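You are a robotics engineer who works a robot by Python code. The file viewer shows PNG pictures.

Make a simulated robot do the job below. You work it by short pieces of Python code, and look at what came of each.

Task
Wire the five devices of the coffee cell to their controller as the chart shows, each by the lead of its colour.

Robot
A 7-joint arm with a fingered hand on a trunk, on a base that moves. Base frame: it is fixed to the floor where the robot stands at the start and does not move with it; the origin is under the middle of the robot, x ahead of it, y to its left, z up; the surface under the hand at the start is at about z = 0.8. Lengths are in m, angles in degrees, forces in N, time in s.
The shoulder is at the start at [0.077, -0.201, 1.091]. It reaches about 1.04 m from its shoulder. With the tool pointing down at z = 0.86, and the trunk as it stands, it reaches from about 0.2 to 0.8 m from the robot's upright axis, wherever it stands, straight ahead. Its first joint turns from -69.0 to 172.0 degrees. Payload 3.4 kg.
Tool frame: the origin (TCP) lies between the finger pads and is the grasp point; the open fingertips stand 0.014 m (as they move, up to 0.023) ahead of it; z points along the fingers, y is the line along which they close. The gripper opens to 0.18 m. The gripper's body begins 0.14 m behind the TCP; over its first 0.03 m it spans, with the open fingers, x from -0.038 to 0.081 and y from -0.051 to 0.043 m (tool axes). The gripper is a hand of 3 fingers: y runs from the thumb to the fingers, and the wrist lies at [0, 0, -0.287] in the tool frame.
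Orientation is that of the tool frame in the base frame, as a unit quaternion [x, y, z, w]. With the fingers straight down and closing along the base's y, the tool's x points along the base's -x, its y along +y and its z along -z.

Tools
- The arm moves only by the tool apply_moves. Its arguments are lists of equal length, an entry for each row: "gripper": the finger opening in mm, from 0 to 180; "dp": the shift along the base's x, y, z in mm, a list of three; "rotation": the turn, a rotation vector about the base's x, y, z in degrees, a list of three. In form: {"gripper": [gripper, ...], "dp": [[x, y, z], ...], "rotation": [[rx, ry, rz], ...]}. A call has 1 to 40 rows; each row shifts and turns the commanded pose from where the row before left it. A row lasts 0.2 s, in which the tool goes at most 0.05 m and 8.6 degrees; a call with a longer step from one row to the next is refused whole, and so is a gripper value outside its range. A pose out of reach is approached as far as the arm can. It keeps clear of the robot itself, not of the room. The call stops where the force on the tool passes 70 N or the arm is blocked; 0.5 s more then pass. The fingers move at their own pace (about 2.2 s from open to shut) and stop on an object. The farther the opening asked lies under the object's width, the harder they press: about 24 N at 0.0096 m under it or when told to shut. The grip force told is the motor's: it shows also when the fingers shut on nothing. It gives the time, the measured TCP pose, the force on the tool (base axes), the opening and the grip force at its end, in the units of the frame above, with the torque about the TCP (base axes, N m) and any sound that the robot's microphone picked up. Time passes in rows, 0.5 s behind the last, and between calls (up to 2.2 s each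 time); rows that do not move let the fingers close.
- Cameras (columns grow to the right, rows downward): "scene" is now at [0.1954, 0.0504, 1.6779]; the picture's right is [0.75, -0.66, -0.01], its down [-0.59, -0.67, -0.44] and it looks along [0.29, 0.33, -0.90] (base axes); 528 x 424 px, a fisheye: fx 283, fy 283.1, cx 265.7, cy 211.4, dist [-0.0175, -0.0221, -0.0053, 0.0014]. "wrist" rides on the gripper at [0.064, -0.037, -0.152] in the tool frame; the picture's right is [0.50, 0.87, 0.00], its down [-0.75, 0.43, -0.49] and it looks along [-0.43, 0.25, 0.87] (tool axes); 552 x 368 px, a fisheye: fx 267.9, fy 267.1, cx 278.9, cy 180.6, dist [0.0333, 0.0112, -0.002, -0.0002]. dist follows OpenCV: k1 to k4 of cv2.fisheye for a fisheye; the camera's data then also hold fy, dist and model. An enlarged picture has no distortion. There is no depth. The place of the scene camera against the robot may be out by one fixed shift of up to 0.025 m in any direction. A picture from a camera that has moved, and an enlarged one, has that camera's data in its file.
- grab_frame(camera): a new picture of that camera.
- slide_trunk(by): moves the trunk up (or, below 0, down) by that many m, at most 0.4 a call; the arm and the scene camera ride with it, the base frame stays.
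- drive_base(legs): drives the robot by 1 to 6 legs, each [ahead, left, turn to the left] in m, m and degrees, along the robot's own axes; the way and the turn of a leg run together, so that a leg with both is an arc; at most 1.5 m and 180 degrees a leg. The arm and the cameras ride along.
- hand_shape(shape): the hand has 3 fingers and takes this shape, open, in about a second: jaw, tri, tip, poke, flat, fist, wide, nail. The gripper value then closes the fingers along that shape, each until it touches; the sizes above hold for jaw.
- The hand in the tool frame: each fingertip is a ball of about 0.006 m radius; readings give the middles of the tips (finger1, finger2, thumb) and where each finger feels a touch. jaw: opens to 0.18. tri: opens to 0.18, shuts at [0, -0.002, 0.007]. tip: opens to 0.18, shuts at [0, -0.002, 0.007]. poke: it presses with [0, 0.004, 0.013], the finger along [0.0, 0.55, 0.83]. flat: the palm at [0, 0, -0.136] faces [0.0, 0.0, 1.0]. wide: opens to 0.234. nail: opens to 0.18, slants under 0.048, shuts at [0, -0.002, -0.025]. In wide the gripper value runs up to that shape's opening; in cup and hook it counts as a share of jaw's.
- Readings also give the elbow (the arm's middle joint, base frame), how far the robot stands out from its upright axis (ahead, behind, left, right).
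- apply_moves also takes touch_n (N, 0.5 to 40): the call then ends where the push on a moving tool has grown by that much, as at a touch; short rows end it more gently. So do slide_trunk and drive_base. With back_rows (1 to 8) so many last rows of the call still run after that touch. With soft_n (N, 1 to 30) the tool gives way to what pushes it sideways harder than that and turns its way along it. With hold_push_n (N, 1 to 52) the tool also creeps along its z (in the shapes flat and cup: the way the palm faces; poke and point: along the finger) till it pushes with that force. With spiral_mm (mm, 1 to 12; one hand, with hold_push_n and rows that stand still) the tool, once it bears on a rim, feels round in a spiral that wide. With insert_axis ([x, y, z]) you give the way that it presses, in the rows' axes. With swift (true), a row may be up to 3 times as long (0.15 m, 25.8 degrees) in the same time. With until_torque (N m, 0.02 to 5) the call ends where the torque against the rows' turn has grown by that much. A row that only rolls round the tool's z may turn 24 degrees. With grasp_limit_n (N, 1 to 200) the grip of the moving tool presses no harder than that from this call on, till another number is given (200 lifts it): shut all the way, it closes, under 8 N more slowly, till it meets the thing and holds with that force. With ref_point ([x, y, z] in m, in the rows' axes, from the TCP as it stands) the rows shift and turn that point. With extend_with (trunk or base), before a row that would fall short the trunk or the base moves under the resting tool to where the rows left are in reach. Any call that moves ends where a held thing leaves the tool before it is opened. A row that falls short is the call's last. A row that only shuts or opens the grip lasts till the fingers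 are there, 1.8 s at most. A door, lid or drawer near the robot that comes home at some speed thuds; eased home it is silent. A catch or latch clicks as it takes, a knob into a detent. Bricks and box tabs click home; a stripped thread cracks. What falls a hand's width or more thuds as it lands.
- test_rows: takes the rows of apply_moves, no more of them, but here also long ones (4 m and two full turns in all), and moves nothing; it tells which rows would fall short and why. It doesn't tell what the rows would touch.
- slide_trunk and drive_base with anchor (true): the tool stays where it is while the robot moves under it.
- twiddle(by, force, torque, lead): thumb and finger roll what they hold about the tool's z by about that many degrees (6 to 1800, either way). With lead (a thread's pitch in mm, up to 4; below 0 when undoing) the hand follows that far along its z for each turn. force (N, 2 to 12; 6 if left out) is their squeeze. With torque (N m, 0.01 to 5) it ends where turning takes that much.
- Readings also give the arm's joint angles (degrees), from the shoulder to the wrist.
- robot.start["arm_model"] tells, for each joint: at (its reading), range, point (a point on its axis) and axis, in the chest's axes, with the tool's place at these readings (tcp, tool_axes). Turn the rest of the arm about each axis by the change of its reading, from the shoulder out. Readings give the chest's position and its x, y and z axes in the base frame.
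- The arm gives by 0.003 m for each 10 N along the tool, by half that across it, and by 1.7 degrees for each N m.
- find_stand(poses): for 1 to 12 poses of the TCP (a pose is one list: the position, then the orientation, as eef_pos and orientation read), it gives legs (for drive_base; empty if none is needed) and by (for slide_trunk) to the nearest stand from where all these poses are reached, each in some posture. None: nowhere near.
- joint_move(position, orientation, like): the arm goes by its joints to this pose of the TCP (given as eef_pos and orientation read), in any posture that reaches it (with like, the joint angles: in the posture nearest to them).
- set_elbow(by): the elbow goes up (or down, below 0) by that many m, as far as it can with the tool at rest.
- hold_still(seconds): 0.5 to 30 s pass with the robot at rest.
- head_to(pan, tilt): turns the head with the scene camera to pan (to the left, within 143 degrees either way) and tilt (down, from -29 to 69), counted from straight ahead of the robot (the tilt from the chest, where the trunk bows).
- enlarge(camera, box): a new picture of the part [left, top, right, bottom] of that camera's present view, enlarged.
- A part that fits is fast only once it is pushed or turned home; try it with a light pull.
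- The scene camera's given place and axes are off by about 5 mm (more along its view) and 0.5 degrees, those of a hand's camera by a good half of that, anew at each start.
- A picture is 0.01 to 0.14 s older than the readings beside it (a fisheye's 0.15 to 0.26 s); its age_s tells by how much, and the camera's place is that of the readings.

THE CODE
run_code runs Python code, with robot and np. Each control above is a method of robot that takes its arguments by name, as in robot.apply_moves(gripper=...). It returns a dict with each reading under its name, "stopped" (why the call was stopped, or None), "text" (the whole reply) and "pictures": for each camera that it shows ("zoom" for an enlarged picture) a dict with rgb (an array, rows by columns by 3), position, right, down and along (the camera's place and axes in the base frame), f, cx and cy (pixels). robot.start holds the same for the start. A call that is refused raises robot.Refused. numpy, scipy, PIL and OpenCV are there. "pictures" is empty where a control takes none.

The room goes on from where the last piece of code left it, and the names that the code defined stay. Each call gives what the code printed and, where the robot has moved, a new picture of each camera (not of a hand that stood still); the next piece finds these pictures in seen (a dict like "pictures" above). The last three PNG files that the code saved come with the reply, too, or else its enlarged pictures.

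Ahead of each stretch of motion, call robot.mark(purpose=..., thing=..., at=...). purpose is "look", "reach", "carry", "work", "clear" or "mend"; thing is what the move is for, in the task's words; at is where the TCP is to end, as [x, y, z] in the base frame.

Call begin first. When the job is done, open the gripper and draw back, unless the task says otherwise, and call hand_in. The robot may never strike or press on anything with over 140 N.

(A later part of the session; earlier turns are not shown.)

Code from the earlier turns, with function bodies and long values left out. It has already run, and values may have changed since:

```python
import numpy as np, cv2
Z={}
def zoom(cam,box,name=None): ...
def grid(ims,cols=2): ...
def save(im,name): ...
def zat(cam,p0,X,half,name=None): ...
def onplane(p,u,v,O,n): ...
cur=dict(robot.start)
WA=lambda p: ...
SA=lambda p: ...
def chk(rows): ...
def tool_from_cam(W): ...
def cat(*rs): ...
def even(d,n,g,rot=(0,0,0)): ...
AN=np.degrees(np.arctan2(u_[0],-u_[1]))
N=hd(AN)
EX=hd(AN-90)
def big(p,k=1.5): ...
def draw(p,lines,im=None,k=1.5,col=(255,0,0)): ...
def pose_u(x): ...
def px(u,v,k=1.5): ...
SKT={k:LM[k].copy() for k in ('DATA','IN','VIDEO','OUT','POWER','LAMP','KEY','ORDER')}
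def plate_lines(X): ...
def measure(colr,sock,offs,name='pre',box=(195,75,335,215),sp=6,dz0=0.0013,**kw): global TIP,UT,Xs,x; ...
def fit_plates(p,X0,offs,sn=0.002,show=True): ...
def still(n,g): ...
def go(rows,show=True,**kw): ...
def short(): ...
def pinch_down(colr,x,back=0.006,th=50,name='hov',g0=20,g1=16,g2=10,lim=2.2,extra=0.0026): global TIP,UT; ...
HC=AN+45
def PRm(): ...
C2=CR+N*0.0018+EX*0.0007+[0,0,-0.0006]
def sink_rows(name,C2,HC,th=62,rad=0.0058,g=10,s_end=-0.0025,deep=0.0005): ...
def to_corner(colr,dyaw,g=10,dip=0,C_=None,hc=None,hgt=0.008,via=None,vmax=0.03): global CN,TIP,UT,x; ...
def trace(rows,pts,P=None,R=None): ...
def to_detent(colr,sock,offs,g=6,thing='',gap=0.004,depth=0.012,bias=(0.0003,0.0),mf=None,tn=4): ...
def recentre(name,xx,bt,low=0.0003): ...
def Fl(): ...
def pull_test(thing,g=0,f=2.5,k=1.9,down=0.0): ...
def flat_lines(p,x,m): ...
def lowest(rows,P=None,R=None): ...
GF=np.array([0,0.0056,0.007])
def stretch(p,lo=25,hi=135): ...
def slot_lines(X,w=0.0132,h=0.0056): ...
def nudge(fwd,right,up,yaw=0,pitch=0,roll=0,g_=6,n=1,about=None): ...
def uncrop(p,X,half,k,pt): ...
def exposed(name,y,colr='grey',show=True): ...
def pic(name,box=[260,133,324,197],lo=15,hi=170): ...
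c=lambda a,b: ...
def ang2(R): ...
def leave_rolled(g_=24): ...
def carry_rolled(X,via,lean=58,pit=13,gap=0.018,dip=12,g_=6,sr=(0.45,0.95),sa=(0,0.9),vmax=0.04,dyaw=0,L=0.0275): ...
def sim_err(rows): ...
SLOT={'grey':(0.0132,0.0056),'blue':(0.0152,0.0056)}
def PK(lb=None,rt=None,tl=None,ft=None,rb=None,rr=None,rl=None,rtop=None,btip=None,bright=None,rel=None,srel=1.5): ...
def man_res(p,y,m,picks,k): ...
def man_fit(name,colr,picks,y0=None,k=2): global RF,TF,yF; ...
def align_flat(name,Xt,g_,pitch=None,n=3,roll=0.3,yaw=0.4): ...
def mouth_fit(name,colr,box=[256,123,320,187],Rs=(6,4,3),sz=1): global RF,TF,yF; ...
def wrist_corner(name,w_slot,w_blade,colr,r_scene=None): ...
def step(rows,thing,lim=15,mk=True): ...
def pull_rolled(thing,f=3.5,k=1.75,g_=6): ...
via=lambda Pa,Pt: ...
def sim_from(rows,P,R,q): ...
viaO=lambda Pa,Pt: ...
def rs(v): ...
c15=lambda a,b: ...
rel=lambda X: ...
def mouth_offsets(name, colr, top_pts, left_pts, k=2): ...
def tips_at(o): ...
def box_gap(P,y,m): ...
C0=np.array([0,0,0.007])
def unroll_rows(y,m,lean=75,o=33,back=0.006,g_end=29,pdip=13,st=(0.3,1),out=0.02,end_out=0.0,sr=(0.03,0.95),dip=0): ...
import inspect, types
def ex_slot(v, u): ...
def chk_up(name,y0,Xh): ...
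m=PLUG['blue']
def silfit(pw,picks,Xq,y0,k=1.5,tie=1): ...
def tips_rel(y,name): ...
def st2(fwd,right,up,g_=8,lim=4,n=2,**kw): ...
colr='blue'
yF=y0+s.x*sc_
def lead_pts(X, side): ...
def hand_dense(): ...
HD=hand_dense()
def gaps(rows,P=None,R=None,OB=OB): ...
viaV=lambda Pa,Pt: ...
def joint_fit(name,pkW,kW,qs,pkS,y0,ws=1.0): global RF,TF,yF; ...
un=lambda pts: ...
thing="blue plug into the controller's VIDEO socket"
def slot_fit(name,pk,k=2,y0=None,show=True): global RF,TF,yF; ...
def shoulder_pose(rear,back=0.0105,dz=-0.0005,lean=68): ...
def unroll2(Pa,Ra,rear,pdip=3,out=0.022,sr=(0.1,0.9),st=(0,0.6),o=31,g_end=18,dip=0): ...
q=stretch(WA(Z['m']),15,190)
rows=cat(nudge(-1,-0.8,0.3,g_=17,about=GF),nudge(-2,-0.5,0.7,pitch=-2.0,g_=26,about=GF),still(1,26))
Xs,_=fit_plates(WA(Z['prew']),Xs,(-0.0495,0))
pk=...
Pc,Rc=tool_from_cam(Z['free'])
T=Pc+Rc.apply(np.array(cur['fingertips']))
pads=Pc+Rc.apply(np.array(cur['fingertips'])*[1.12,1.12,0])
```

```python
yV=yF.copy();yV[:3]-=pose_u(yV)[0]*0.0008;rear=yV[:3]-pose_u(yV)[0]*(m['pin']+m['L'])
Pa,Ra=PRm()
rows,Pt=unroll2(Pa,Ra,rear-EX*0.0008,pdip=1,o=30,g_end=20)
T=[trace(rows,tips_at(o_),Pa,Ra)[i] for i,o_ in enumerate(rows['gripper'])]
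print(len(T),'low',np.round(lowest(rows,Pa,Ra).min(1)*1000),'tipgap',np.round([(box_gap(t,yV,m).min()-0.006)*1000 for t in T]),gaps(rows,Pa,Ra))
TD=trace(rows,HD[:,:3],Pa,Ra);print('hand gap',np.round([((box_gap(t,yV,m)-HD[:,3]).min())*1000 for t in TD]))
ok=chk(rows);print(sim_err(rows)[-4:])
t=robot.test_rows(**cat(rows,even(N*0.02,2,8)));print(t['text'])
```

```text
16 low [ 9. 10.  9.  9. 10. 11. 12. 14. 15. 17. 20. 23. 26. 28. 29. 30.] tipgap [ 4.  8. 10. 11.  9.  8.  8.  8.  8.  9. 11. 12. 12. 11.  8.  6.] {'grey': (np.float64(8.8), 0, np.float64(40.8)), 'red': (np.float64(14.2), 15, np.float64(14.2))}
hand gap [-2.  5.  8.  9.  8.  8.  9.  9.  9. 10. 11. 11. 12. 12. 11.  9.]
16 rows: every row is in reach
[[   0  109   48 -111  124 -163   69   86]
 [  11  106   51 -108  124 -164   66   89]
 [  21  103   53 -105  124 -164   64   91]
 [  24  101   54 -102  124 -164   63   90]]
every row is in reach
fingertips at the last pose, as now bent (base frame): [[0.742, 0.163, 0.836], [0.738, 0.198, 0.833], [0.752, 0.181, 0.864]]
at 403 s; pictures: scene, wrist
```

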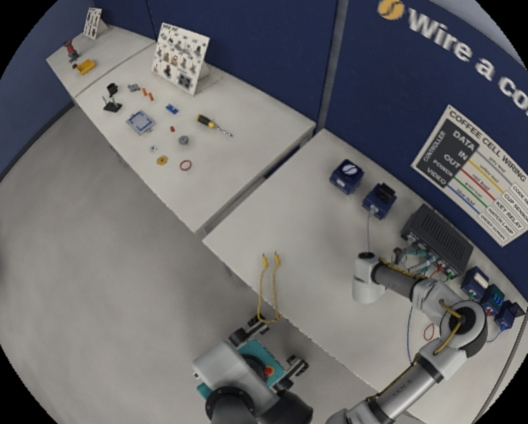

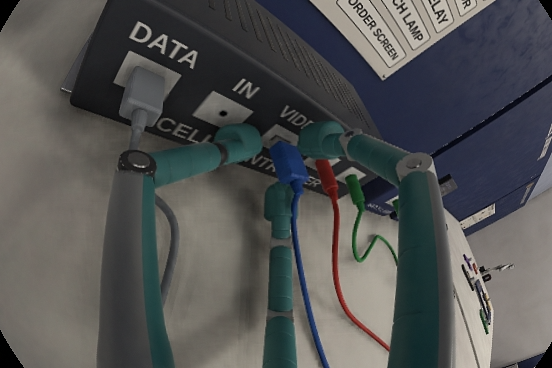

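```python
robot.mark(purpose="mend",thing="blue plug in the VIDEO socket: move the fingers behind it",at=list(Pt))
go(cat(rows,still(1,20)),False);short();print(cur['joint angles'])
Z['prew']=zoom('wrist',[175,55,375,255]);pw=WA(Z['prew']);Xs,_=fit_plates(pw,Xs,(-0.0495,0,0.0495))
save(draw(stretch(pw,10,190),plate_lines(Xs)+plate_lines(Xs+EX*0.0495)+plate_lines(Xs-EX*0.0495),k=1.5),'b.png')
pic('v1',[250,112,314,176])
```

```text
t 407.3 P [0.7177, 0.1778, 0.8493] F [0.0, -1.0, 0.1] open 0.0203 grip 0.1 tips [[13.7, 8.8, 7.1], [-13.9, 8.5, 7.3], [-0.4, -15.6, 6.8]] [] 
[100.2, 53.0, -99.9, 123.2, -164.2, 64.2, 85.8]
socket [0.7665 0.1851 0.843 ] n 0.7812 spacing 0.9987 rot [-0.68 -0.05 -0.39] pts [[13, 15, 14, 15], [15, 0, 6, 3], [15, 15, 15, 7]] med mm 0.019
at 407 s; pictures: scene, wrist, b.png, a.png, c.png
```

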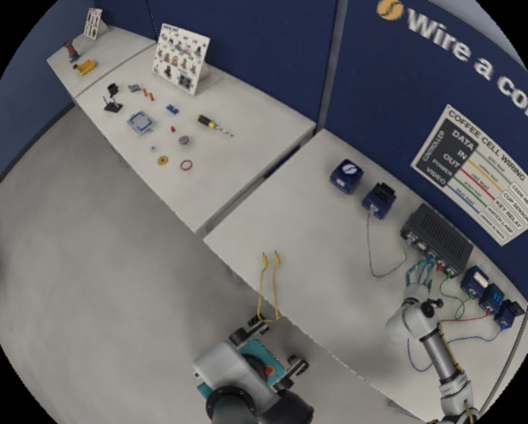

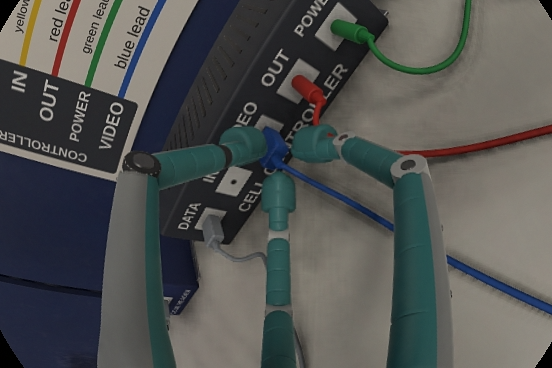

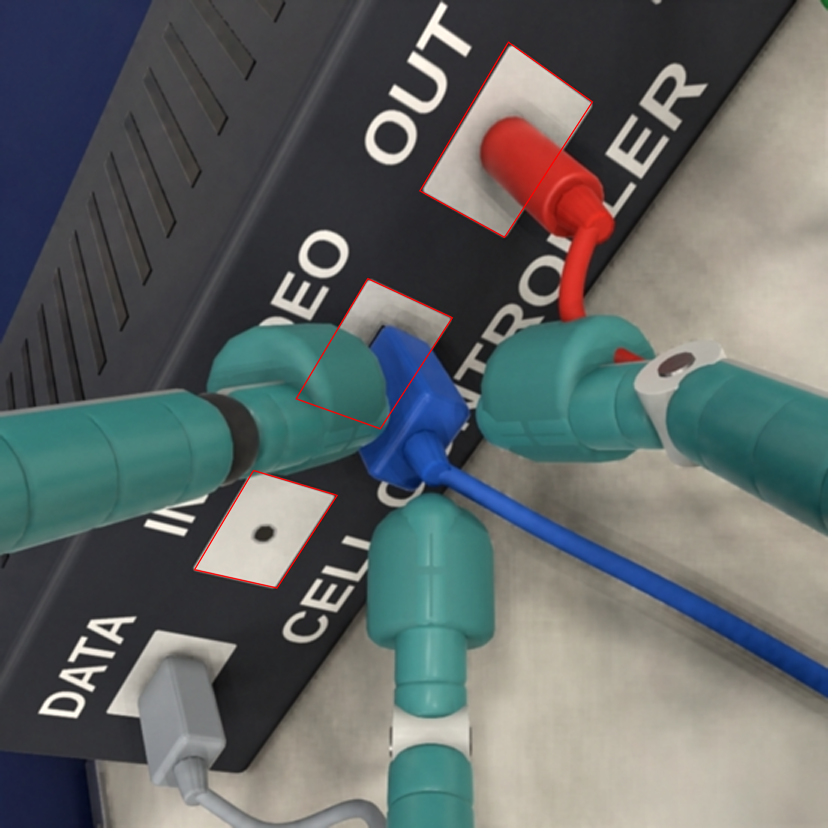

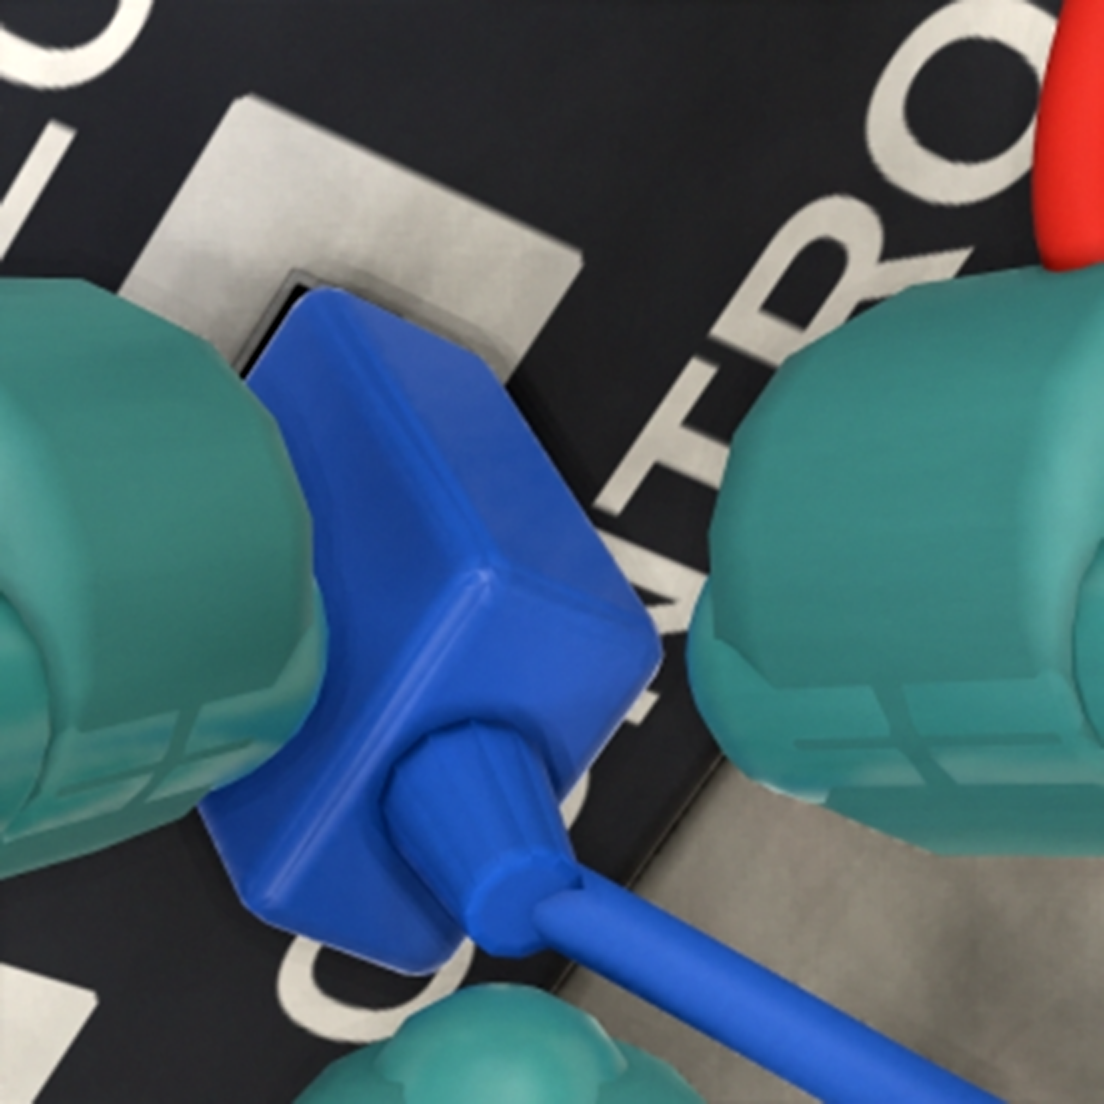

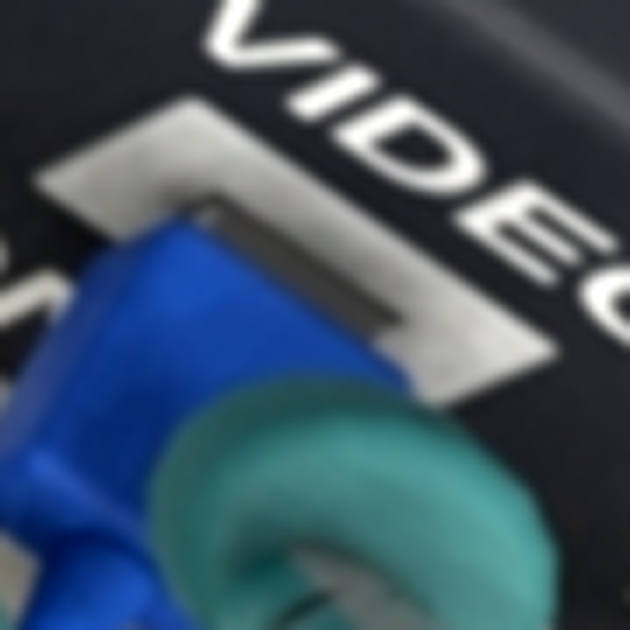

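```python
pw=WA(Z['v1']);Xv,_=fit_plates(pw,Xs,(0,),sn=0.0003)
picks=[((1,1,1),[(297,303),(250,375)],0.7),((2,1,-1),[(355,296),(465,347)],0.7),((0,-1,-1),[(490,367),(650,625)],0.7),((1,-1,-1),[(652,682),(568,790)],0.8),((2,-1,1),[(275,924),(400,970)],0.7),((0,1,1),[(202,812),(240,893)],0.7),((1,1,-1),[(462,605),(290,865)],3)]
yv=silfit(pw,picks,Xv,np.r_[Xv+N*0.004,AN,0,0],k=2)
c0=tips_rel(yv,'v1');print('C0 rel hole',np.round([(c0-Xv)@N*1000,(c0-Xv)@EX*1000,(c0-Xv)[2]*1000],1))
save(draw(q:=stretch(pw,15,170),flat_lines(q,yv,m)+plate_lines(Xv)+slot_lines(Xv,*SLOT['blue']),k=1.5),'a.png')
```

```text
socket [0.7665 0.1851 0.8428] n 0.7812 spacing 1.0 rot [-0.43  0.   -0.01] pts [[15, 0, 6, 3]] med mm 0.008
[ 0.7711  0.186   0.842   5.3181 -2.1406  1.3758] depth 4.7 [-0.3 -0.4 -0.9  0.5 -0.1 -0.7 -1.1  1.5  0.4  0.4 -0.3  0.6  0.4 -1.  -1.2 -1.7  0.7] sd [0.35 0.13 0.18 0.25 0.29 0.4 ]
tips rel. rear centre fwd,right,up [[-14.2, 17.5, -2.8], [-14.2, -10.1, -4.3], [-5.8, 2.0, 19.1]]
C0 rel rear [-11.2   3.3   4.6]
C0 rel hole [-42.7   2.6   5.4]
at 407 s; pictures: a.png
```

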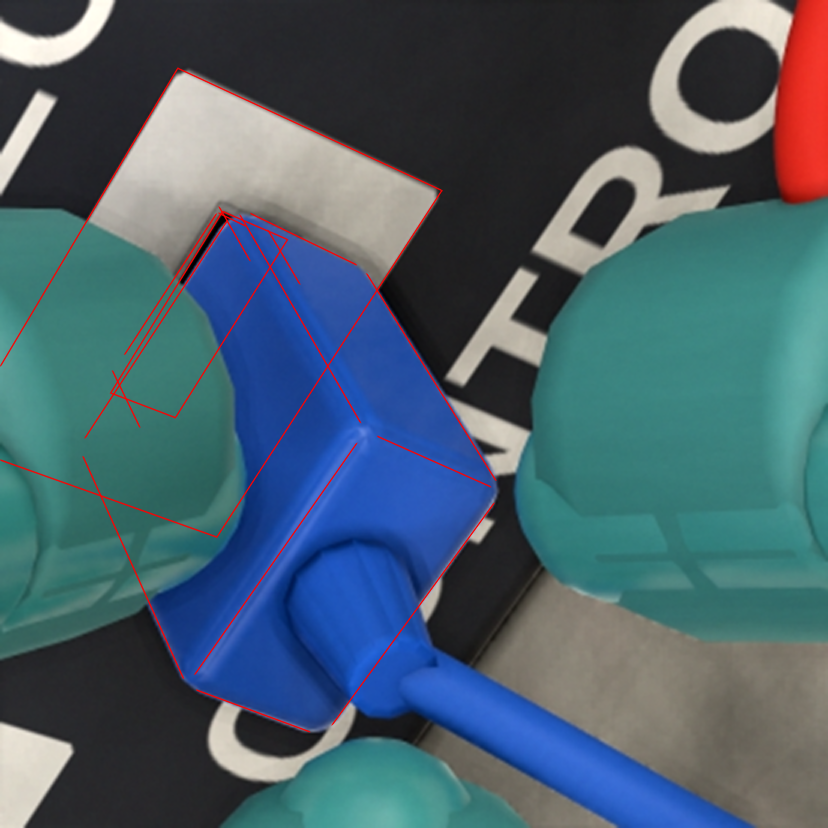

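```python
robot.mark(purpose="work",thing=thing,at=list(PRm()[0]+N*0.011-EX*0.003))
go(cat(even(N*0.001-EX*0.0029+[0,0,-0.0003],1,13),even(N*0.001,1,8),even(N*0.0065,3,8),still(2,8)),False,grasp_limit_n=4);short();print(np.round(Fl(),1),cur['moment'],cur['joint angles'])
pic('v2',[250,116,314,180])
```

```text
t 409.2 P [0.7222, 0.1805, 0.8492] F [-9.2, 0.2, -0.9] open 0.0071 grip 0.1 tips [[11.3, 6.7, 7.5], [-9.3, 6.7, 8.2], [-0.1, -9.7, 7.1]] ['mean force: [-8.23, -0.63, -0.86]', 'touch: [[0.0101, 0.0042, 0.0129], [-0.0083, 0.0076, 0.0156], -]'] 
[-8.3 -0.2 -0.9] [0.02, 0.14, 0.01] [97.7, 52.8, -96.5, 122.3, -163.5, 64.1, 83.5]
at 409 s; pictures: scene, wrist, a.png, c.png
```

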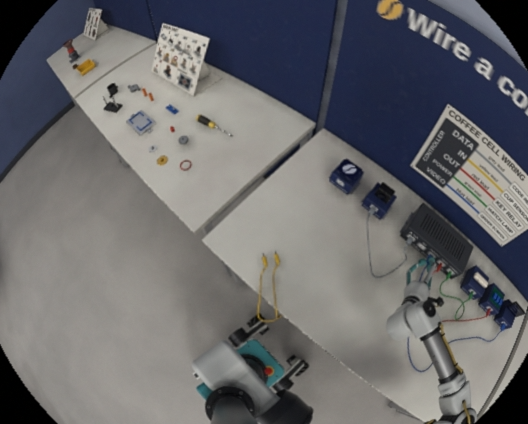

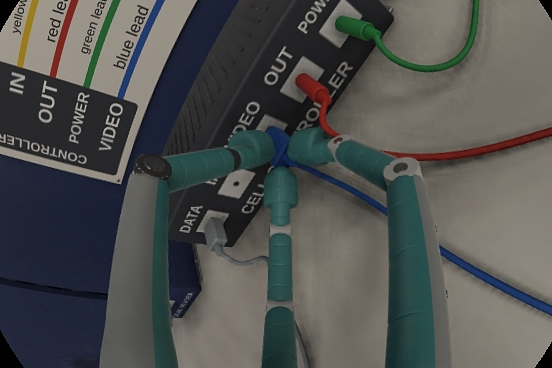

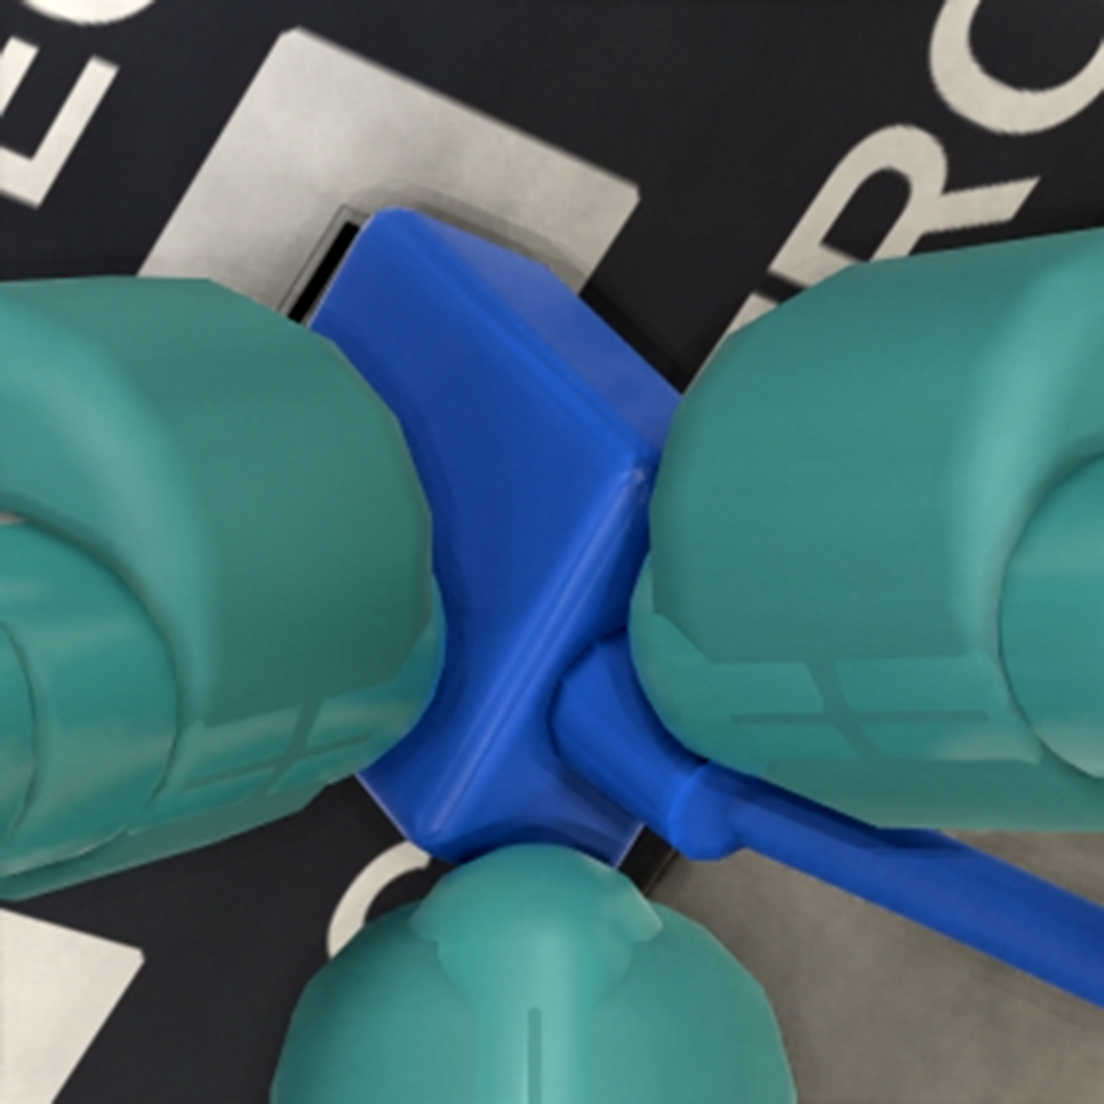

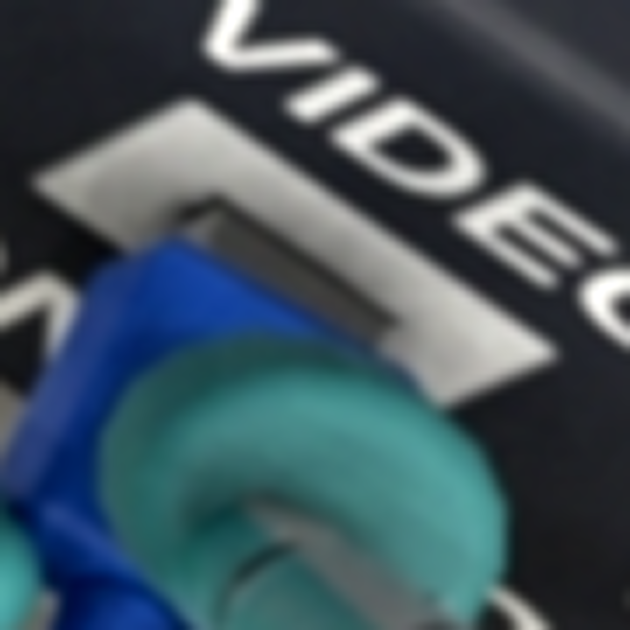

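```python
pw=WA(Z['v2']);Xv,_=fit_plates(pw,Xv,(0,),sn=0.0005)
picks=[((1,1,1),[(368,225),(312,322)],0.7),((2,1,-1),[(425,215),(535,261)],0.7),((0,-1,-1),[(560,278),(680,391)],0.7),((1,-1,-1),[(638,830),(618,862)],1.0),((2,-1,1),[(440,858)],1.5),((0,1,1),[(362,780),(410,839)],0.7),((1,1,-1),[(622,495),(450,800)],3)]
yv=silfit(pw,picks,Xv,yv,k=2)
c0=tips_rel(yv,'v2');print('C0 rel hole',np.round([(c0-Xv)@N*1000,(c0-Xv)@EX*1000,(c0-Xv)[2]*1000],1))
save(draw(q:=stretch(pw,15,170),flat_lines(q,yv,m)+plate_lines(Xv)+slot_lines(Xv,*SLOT['blue']),k=1.5),'a.png')
```

```text
socket [0.7664 0.1849 0.8412] n 0.7811 spacing 1.0 rot [-0.04 -0.09  0.  ] pts [[15, 0, 7, 2]] med mm 0.008
[ 0.7696  0.1853  0.841  11.8498  1.9523  0.4548] depth 3.3 [-0.9  0.4 -1.   0.7 -0.2  0.8  0.7  0.8 -1.2 -0.1  0.4  0.1 -1.2  0.6 -0.8  0.2] sd [0.44 0.15 0.27 0.32 0.44 0.48]
tips rel. rear centre fwd,right,up [[-7.2, 6.8, 0.5], [-4.5, -13.6, -0.7], [0.7, -4.5, 14.9]]
C0 rel rear [-3.6 -4.5  6.2]
C0 rel hole [-37.1  -0.3   4.7]
at 409 s; pictures: a.png
```

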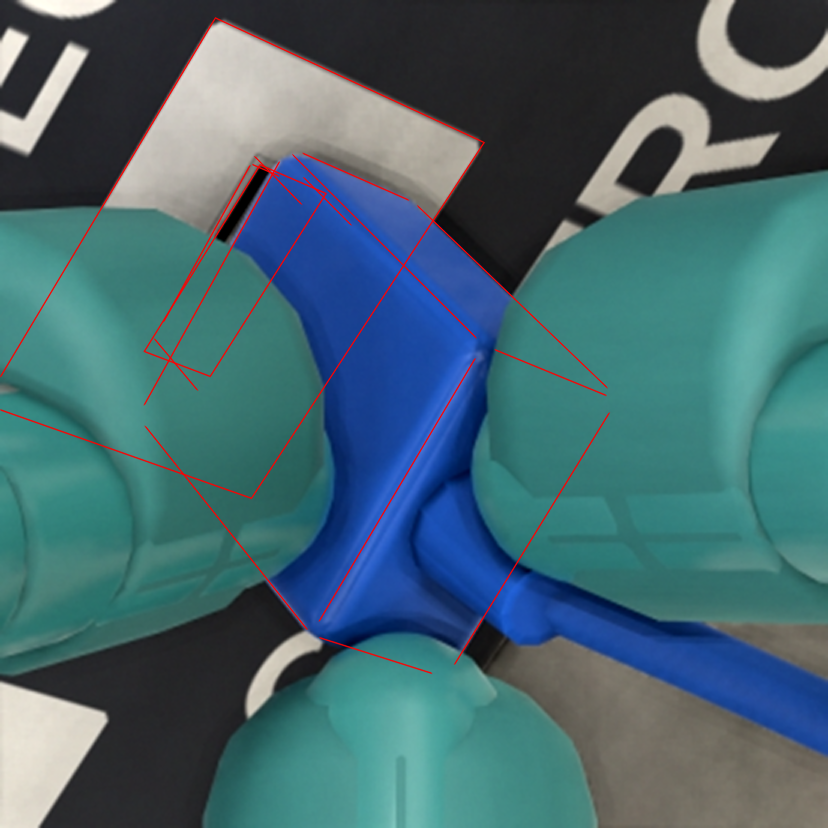

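```python
st2(5,-1.6,1.2,n=3)
pic('v3',[250,116,314,180])
```

```text
t 410.8 P [0.7256, 0.1828, 0.8496] F [-9.8, -2.1, 0.0] open 0.0078 grip 0.0 tips [[8.9, 6.5, 7.0], [-10.5, 3.4, 7.0], [-0.1, -9.7, 7.1]] ['mean force: [-10.56, -2.26, -0.47]', 'touch: [[0.0086, 0.0027, 0.0132], [-0.0103, 0.0048, 0.014], -]', 'heard: snap'] 
moved [ 3.3 -1.5  0.4] F fwd,right,up [-10.7   1.2  -0.5] ['heard: snap']
[0.0, 0.09, -0.03] [97.7, 52.1, -96.3, 121.5, -163.2, 64.3, 83.4]
at 411 s; pictures: scene, wrist, a.png, c.png
```

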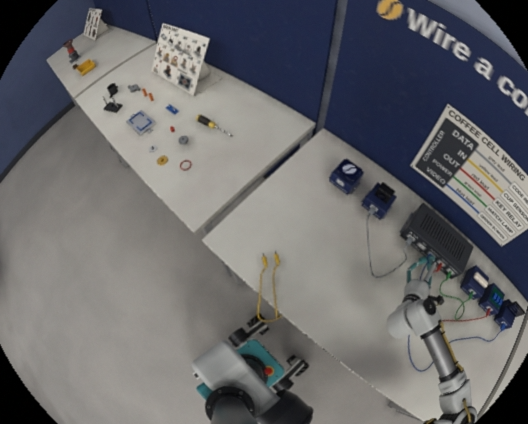

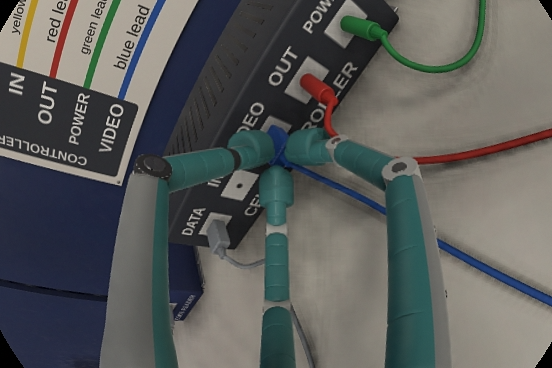

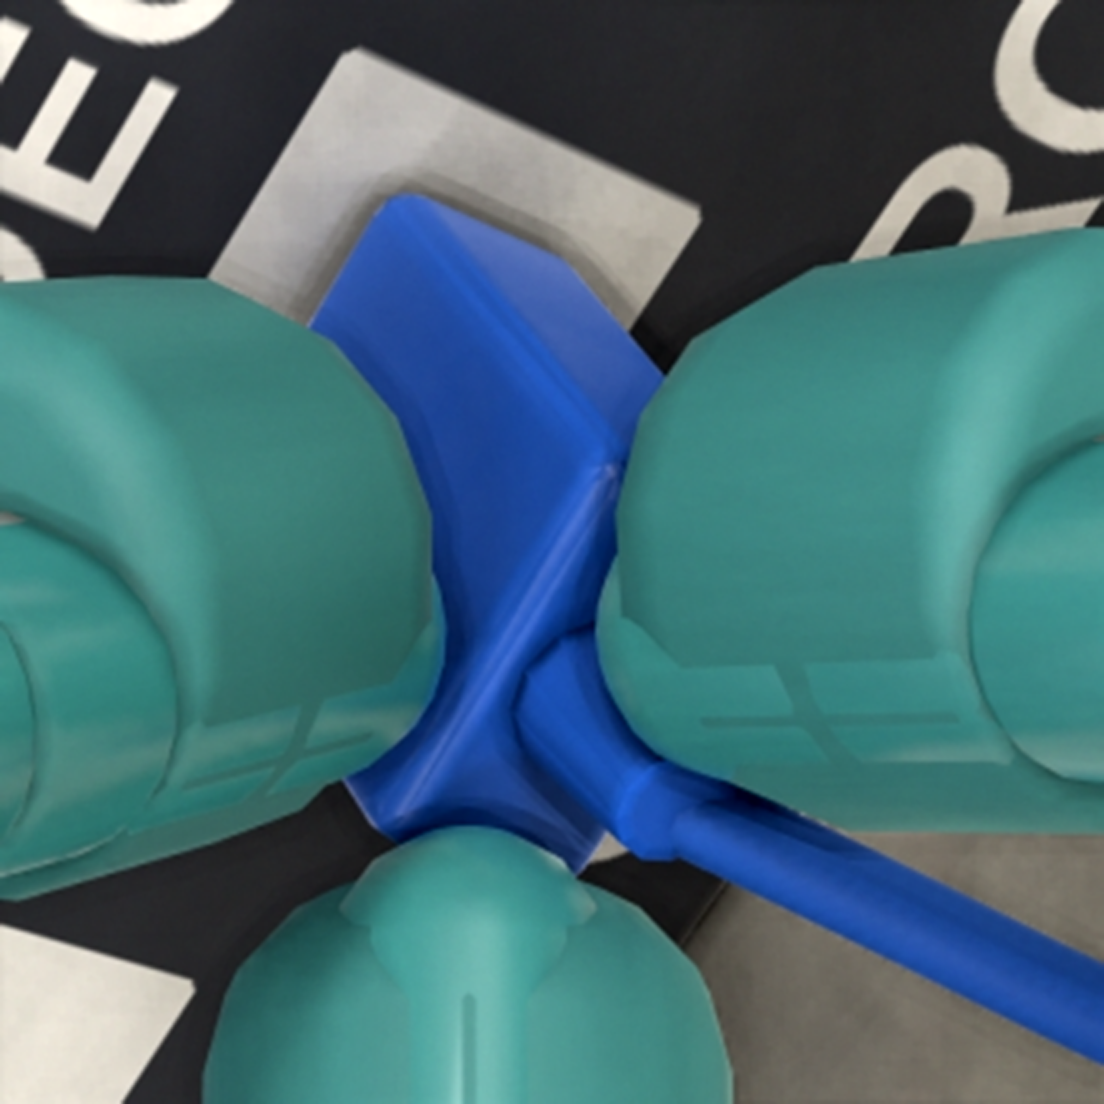

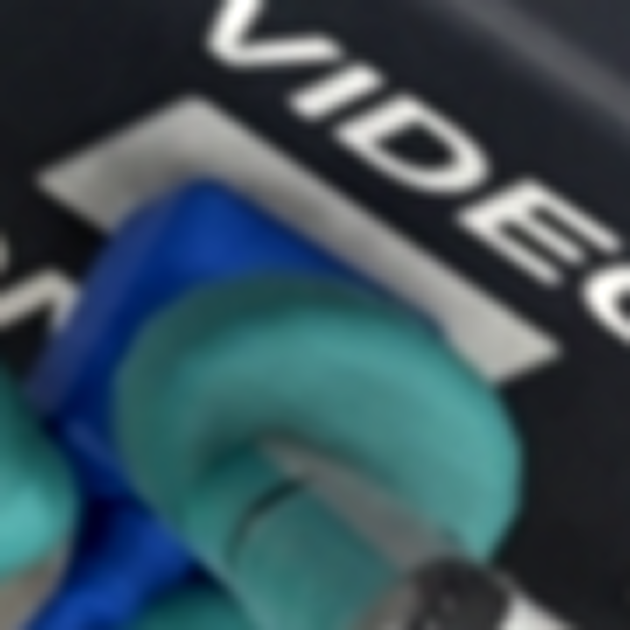

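```python
pw=WA(Z['v3']);Xv,_=fit_plates(pw,Xv,(0,),sn=0.0005)
picks=[((1,1,1),[(378,213),(313,320)],0.7),((2,1,-1),[(435,201),(550,253)],0.7),((0,-1,-1),[(572,273),(660,372)],0.7),((1,-1,-1),[(602,836),(582,868)],1.0),((2,-1,1),[(395,840)],1.5),((0,1,1),[(346,784),(372,823)],0.7),((1,1,-1),[(595,490),(405,790)],3)]
yv=silfit(pw,picks,Xv,yv,k=2)
c0=tips_rel(yv,'v3');e=c0-Xv;print('C0 rel hole',np.round([e@N*1000,e@EX*1000,e[2]*1000],1))
F=Fl();cmd=np.array([e@N*1000-F[0]*0.41,e@EX*1000-F[1]*0.57,e[2]*1000+1.3-F[2]*0.5]);print(cmd)
robot.mark(purpose="reach",thing="blue plug in the VIDEO socket, for a light pull",at=list(PRm()[0]+N*0.012-[0,0,0.006]))
go(cat(even(-N*0.0075,2,8),even(-EX*cmd[1]/1000+[0,0,-0.002],1,20),even([0,0,-0.004],1,30),still(1,30)),False);short()
Z['q']=zoom('wrist',[205,85,335,215]);Xv,_=fit_plates(WA(Z['q']),Xv,(0,),sn=0.0008)
Pc,Rc=tool_from_cam(Z['q']);c0=Pc+Rc.apply(C0);e=c0-Xv;print('C0 rel hole',np.round([e@N*1000,e@EX*1000,e[2]*1000],1),cur['joint angles'])
yfl=np.r_[Xv+N*m['pin'],AN,0,0]
save(draw(q:=stretch(WA(Z['q']),15,170),flat_lines(q,yfl,m)+plate_lines(Xv),k=1.5),'a.png')
```

```text
socket [0.7658 0.1845 0.8404] n 0.7805 spacing 1.0 rot [-0.02 -0.22  0.01] pts [[15, 0, 6, 3]] med mm 0.006
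[ 0.7737  0.1858  0.8403  8.8273 -0.9733  0.8061] depth 7.9 [-0.6 -0.1  0.   1.3 -1.7  0.6  0.3 -0.2 -0.2 -0.6  0.3  0.2 -0.1 -0.2  0.1  0.4] sd [0.45 0.15 0.27 0.36 0.42 0.48]
tips rel. rear centre fwd,right,up [[-8.2, 5.5, -0.3], [-6.0, -13.9, 1.7], [-1.3, -3.8, 14.2]]
C0 rel rear [-5.2 -3.5  5.3]
C0 rel hole [-33.6  -1.7   6. ]
[-29.1671  -2.3878   7.4986]
 t 412.6 P [0.7252, 0.1791, 0.8449] F [-0.4, -0.4, 0.6] open 0.0297 grip 0.1 tips [[20.0, 11.9, 8.3], [-18.4, 11.0, 7.9], [-0.2, -20.6, 7.6]] [] 
socket [0.7647 0.1848 0.841 ] n 0.7794 spacing 1.0 rot [-0.06 -0.11  0.01] pts [[15, 0, 5, 3]] med mm 0.009
C0 rel hole [-35.1   1.1   2. ] [92.5, 53.6, -90.9, 122.1, -164.0, 64.2, 80.2]
at 413 s; pictures: scene, wrist, a.png
```

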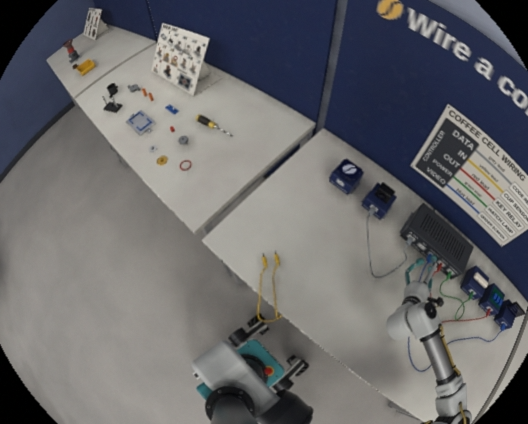

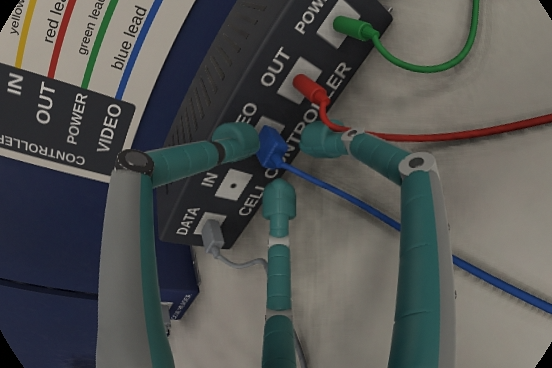

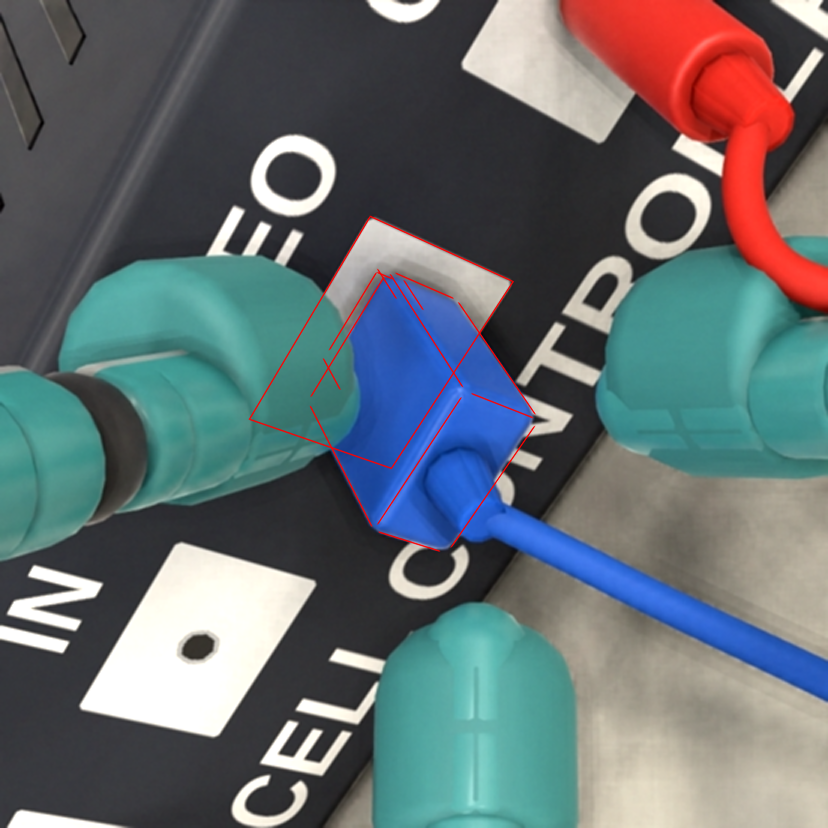

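```python
go(cat(even(N*0.007-EX*0.0011+[0,0,-0.0025],1,29),even(N*0.007,1,28),still(1,8),still(2,8)),False,grasp_limit_n=5);short();print(np.round(Fl(),1))
pull_test("the blue plug in the VIDEO socket",8,f=3.7,k=1.75)
print(np.round(Fl(),1))
Z['q']=zoom('wrist',[205,85,335,215]);Xv,_=fit_plates(WA(Z['q']),Xv,(0,-0.0495),sn=0.0008)
yfl=np.r_[Xv+N*m['pin'],AN,0,0]
save(draw(q:=stretch(WA(Z['q']),15,170),flat_lines(q,yfl,m)+plate_lines(Xv),k=1.5),'a.png')
```

```text
t 414.6 P [0.7386, 0.1816, 0.8422] F [-0.5, -0.6, 0.5] open 0.0158 grip 3.6 tips [[10.9, 8.9, 6.9], [-10.7, 8.7, 7.2], [0.0, -13.3, 7.3]] ['mean force: [-0.84, 0.61, -0.18]', 'touch: [[0.0086, 0.0054, 0.006], [-0.0117, 0.0051, 0.0048], [-0.0001, -0.0088, 0.0081]]'] 
[-0.8 -0.7 -0.2]
 t 415.9 P [0.7375, 0.1808, 0.8421] F [1.9, 0.1, -0.1] open 0.0149 grip 5.3 tips [[11.7, 8.5, 7.5], [-8.9, 8.3, 7.3], [0.3, -13.7, 6.9]] ['mean force: [2.46, -0.3, -0.07]', 'touch: [[0.008, 0.0052, 0.006], [-0.009, 0.0034, 0.0052], [-0.0004, -0.0085, 0.0079]]'] 
pull 2.4 drawn back 2.6 tool moved 0.1
[ 2.4  0.5 -0.1]
socket [0.7659 0.1851 0.8417] n 0.7807 spacing 0.9976 rot [-0.2   0.08 -0.45] pts [[15, 0, 3, 3], [15, 15, 15, 15]] med mm 0.005
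at 416 s; pictures: scene, wrist, a.png
```

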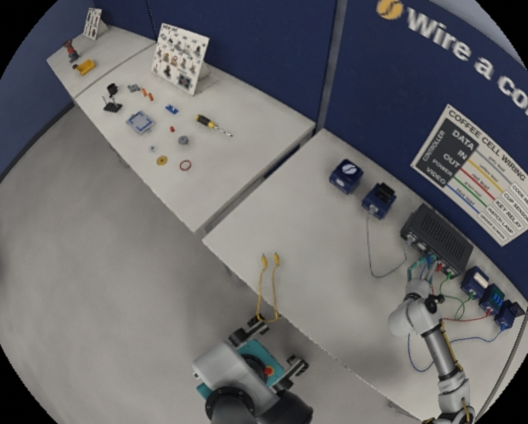

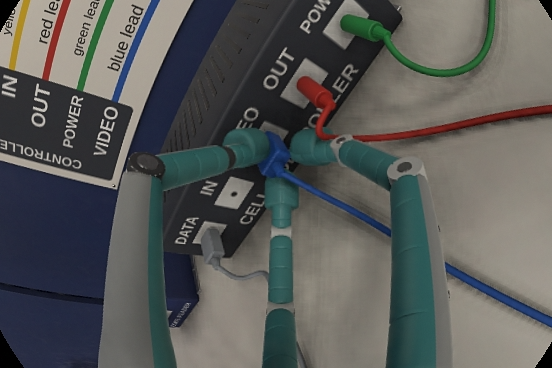

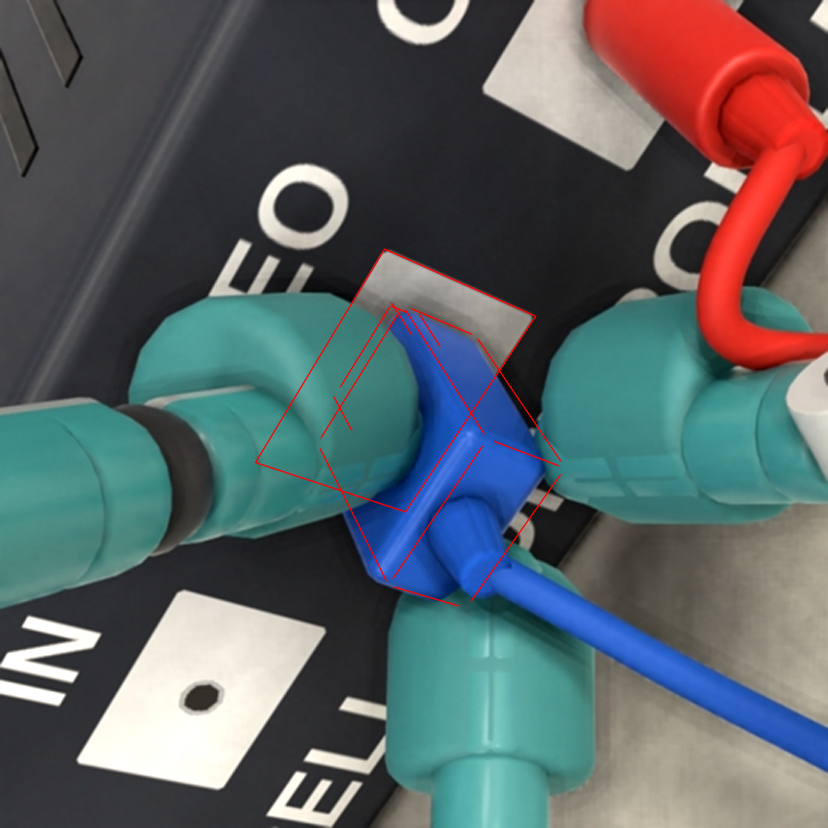

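```python
SKT['VIDEO']=Xv.copy();SKT['IN']=Xv-EX*0.0494
print(C2,HC,CN if 'CN' in globals() else None)
```

```text
[0.7817 0.051  0.8806] 50.779127148491604 [0.7822 0.0525 0.8809]
at 416 s; pictures: none, as the robot has not moved
```

```python
import linecache
ks=sorted([k for k in linecache.cache if k.startswith('code')],key=lambda k:int(k[4:]))
print(len(ks),ks[:3],ks[-3:])
idx=[k for k in ks if any(w in ''.join(linecache.getlines(k)) for w in ("'pre3'","'hov2'","'dbg'"))]
print(idx)
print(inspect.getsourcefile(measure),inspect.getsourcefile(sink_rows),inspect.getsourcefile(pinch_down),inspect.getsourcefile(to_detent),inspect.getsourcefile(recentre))
```

```text
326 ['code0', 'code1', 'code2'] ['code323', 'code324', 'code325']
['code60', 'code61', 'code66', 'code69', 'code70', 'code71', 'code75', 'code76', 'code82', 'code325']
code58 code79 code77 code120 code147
at 416 s; pictures: none, as the robot has not moved
```

```python
p0=robot.grab_frame(camera='scene')['pictures']['scene']
Z['dl']=zat('scene',p0,[0.77,0.47,0.88],48);Z['yl']=zat('scene',p0,[0.30,0.52,0.78],42)
save(big(stretch(SA(Z['dl']),10,200),1.4),'a.png');save(big(Z['yl'],1.4),'b.png')
save(grid([big(Z['wCODE'],1.3),big(Z['dev_l_s'],1.0)]),'c.png')
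print(Z['dl']['rgb'].shape)
```

```text
(528, 528, 3)
at 416 s; pictures: a.png, b.png, c.png
```

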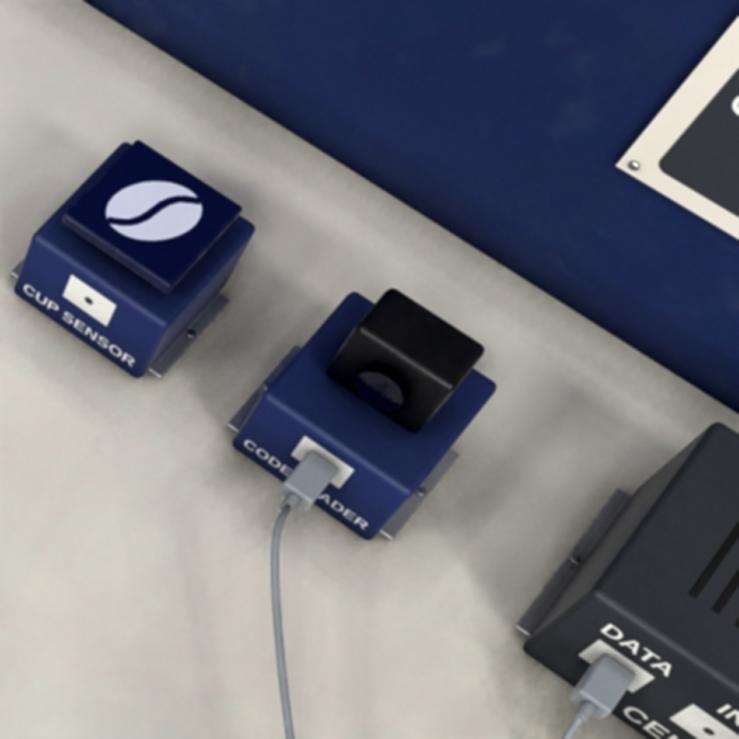

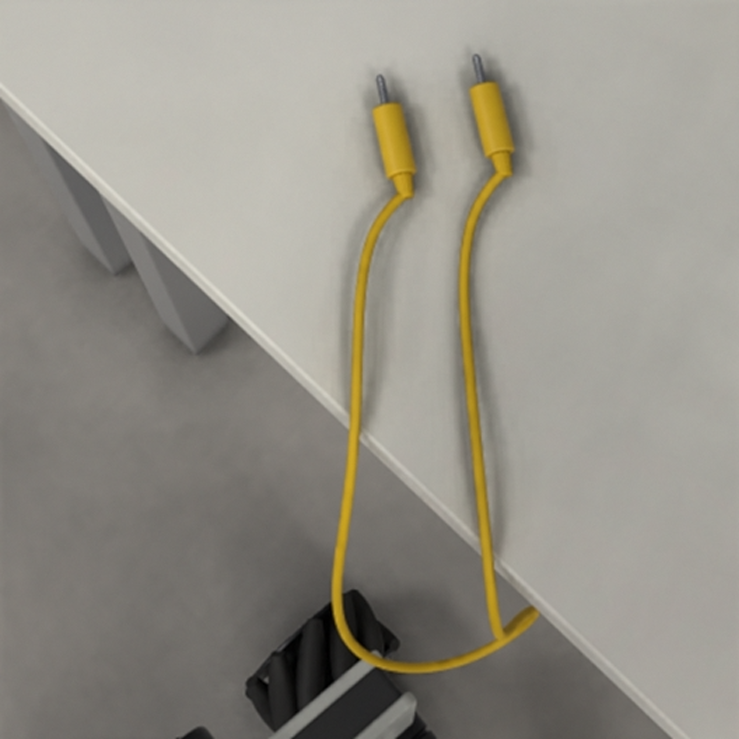

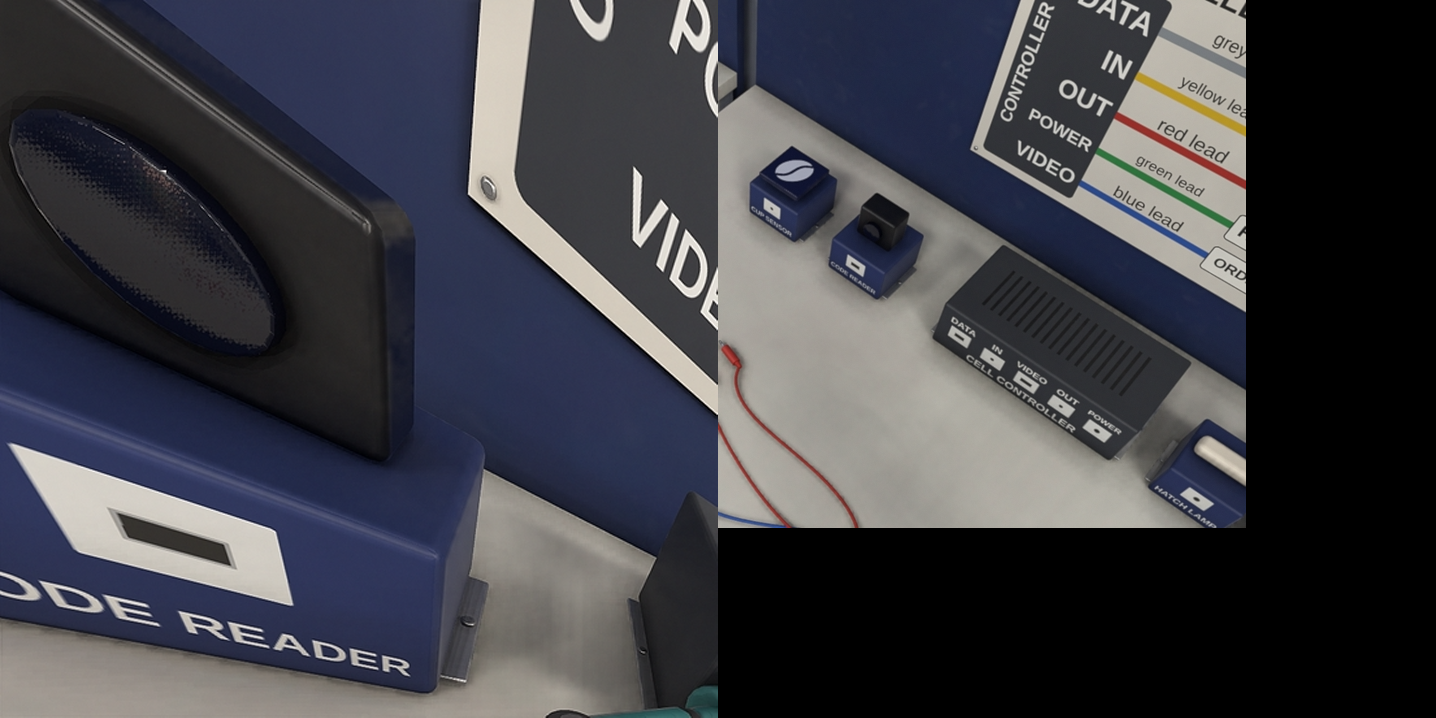

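```python
pc=WA(Z['wCODE']);Xc,_=fit_plates(pc,SKT['CODE'],(0,))
print('cam',pc['position'])
for nm,uv in (('top corner',(440,556)),('foot corner',(436,692)),('top edge',(200,466))):
    P_=onplane(pc,*px(*uv,1.3),Xc+N*0.0005,N);print(nm,np.round([(P_-Xc)@EX*1000,(P_-Xc)[2]*1000],1))
save(cv2.resize(stretch(pc,5,170)['rgb'],None,fx=2,fy=2,interpolation=cv2.INTER_CUBIC),'a.png')
Z['dl2']=zat('scene',p0,[0.76,0.43,0.87],26);save(cv2.resize(stretch(SA(Z['dl2']),5,170)['rgb'],None,fx=2,fy=2,interpolation=cv2.INTER_CUBIC),'b.png')
```

```text
socket [0.7389 0.4544 0.8425] n 0.7809 spacing 1.0 rot [ 0.03  0.1  -0.34] pts [[15, 14, 15, 15]] med mm 0.006
cam [0.6341 0.3853 0.9346]
top corner [43.4 19.5]
foot corner [ 44.6 -34.7]
top edge [ 6.5 19.7]
at 416 s; pictures: a.png, b.png
```

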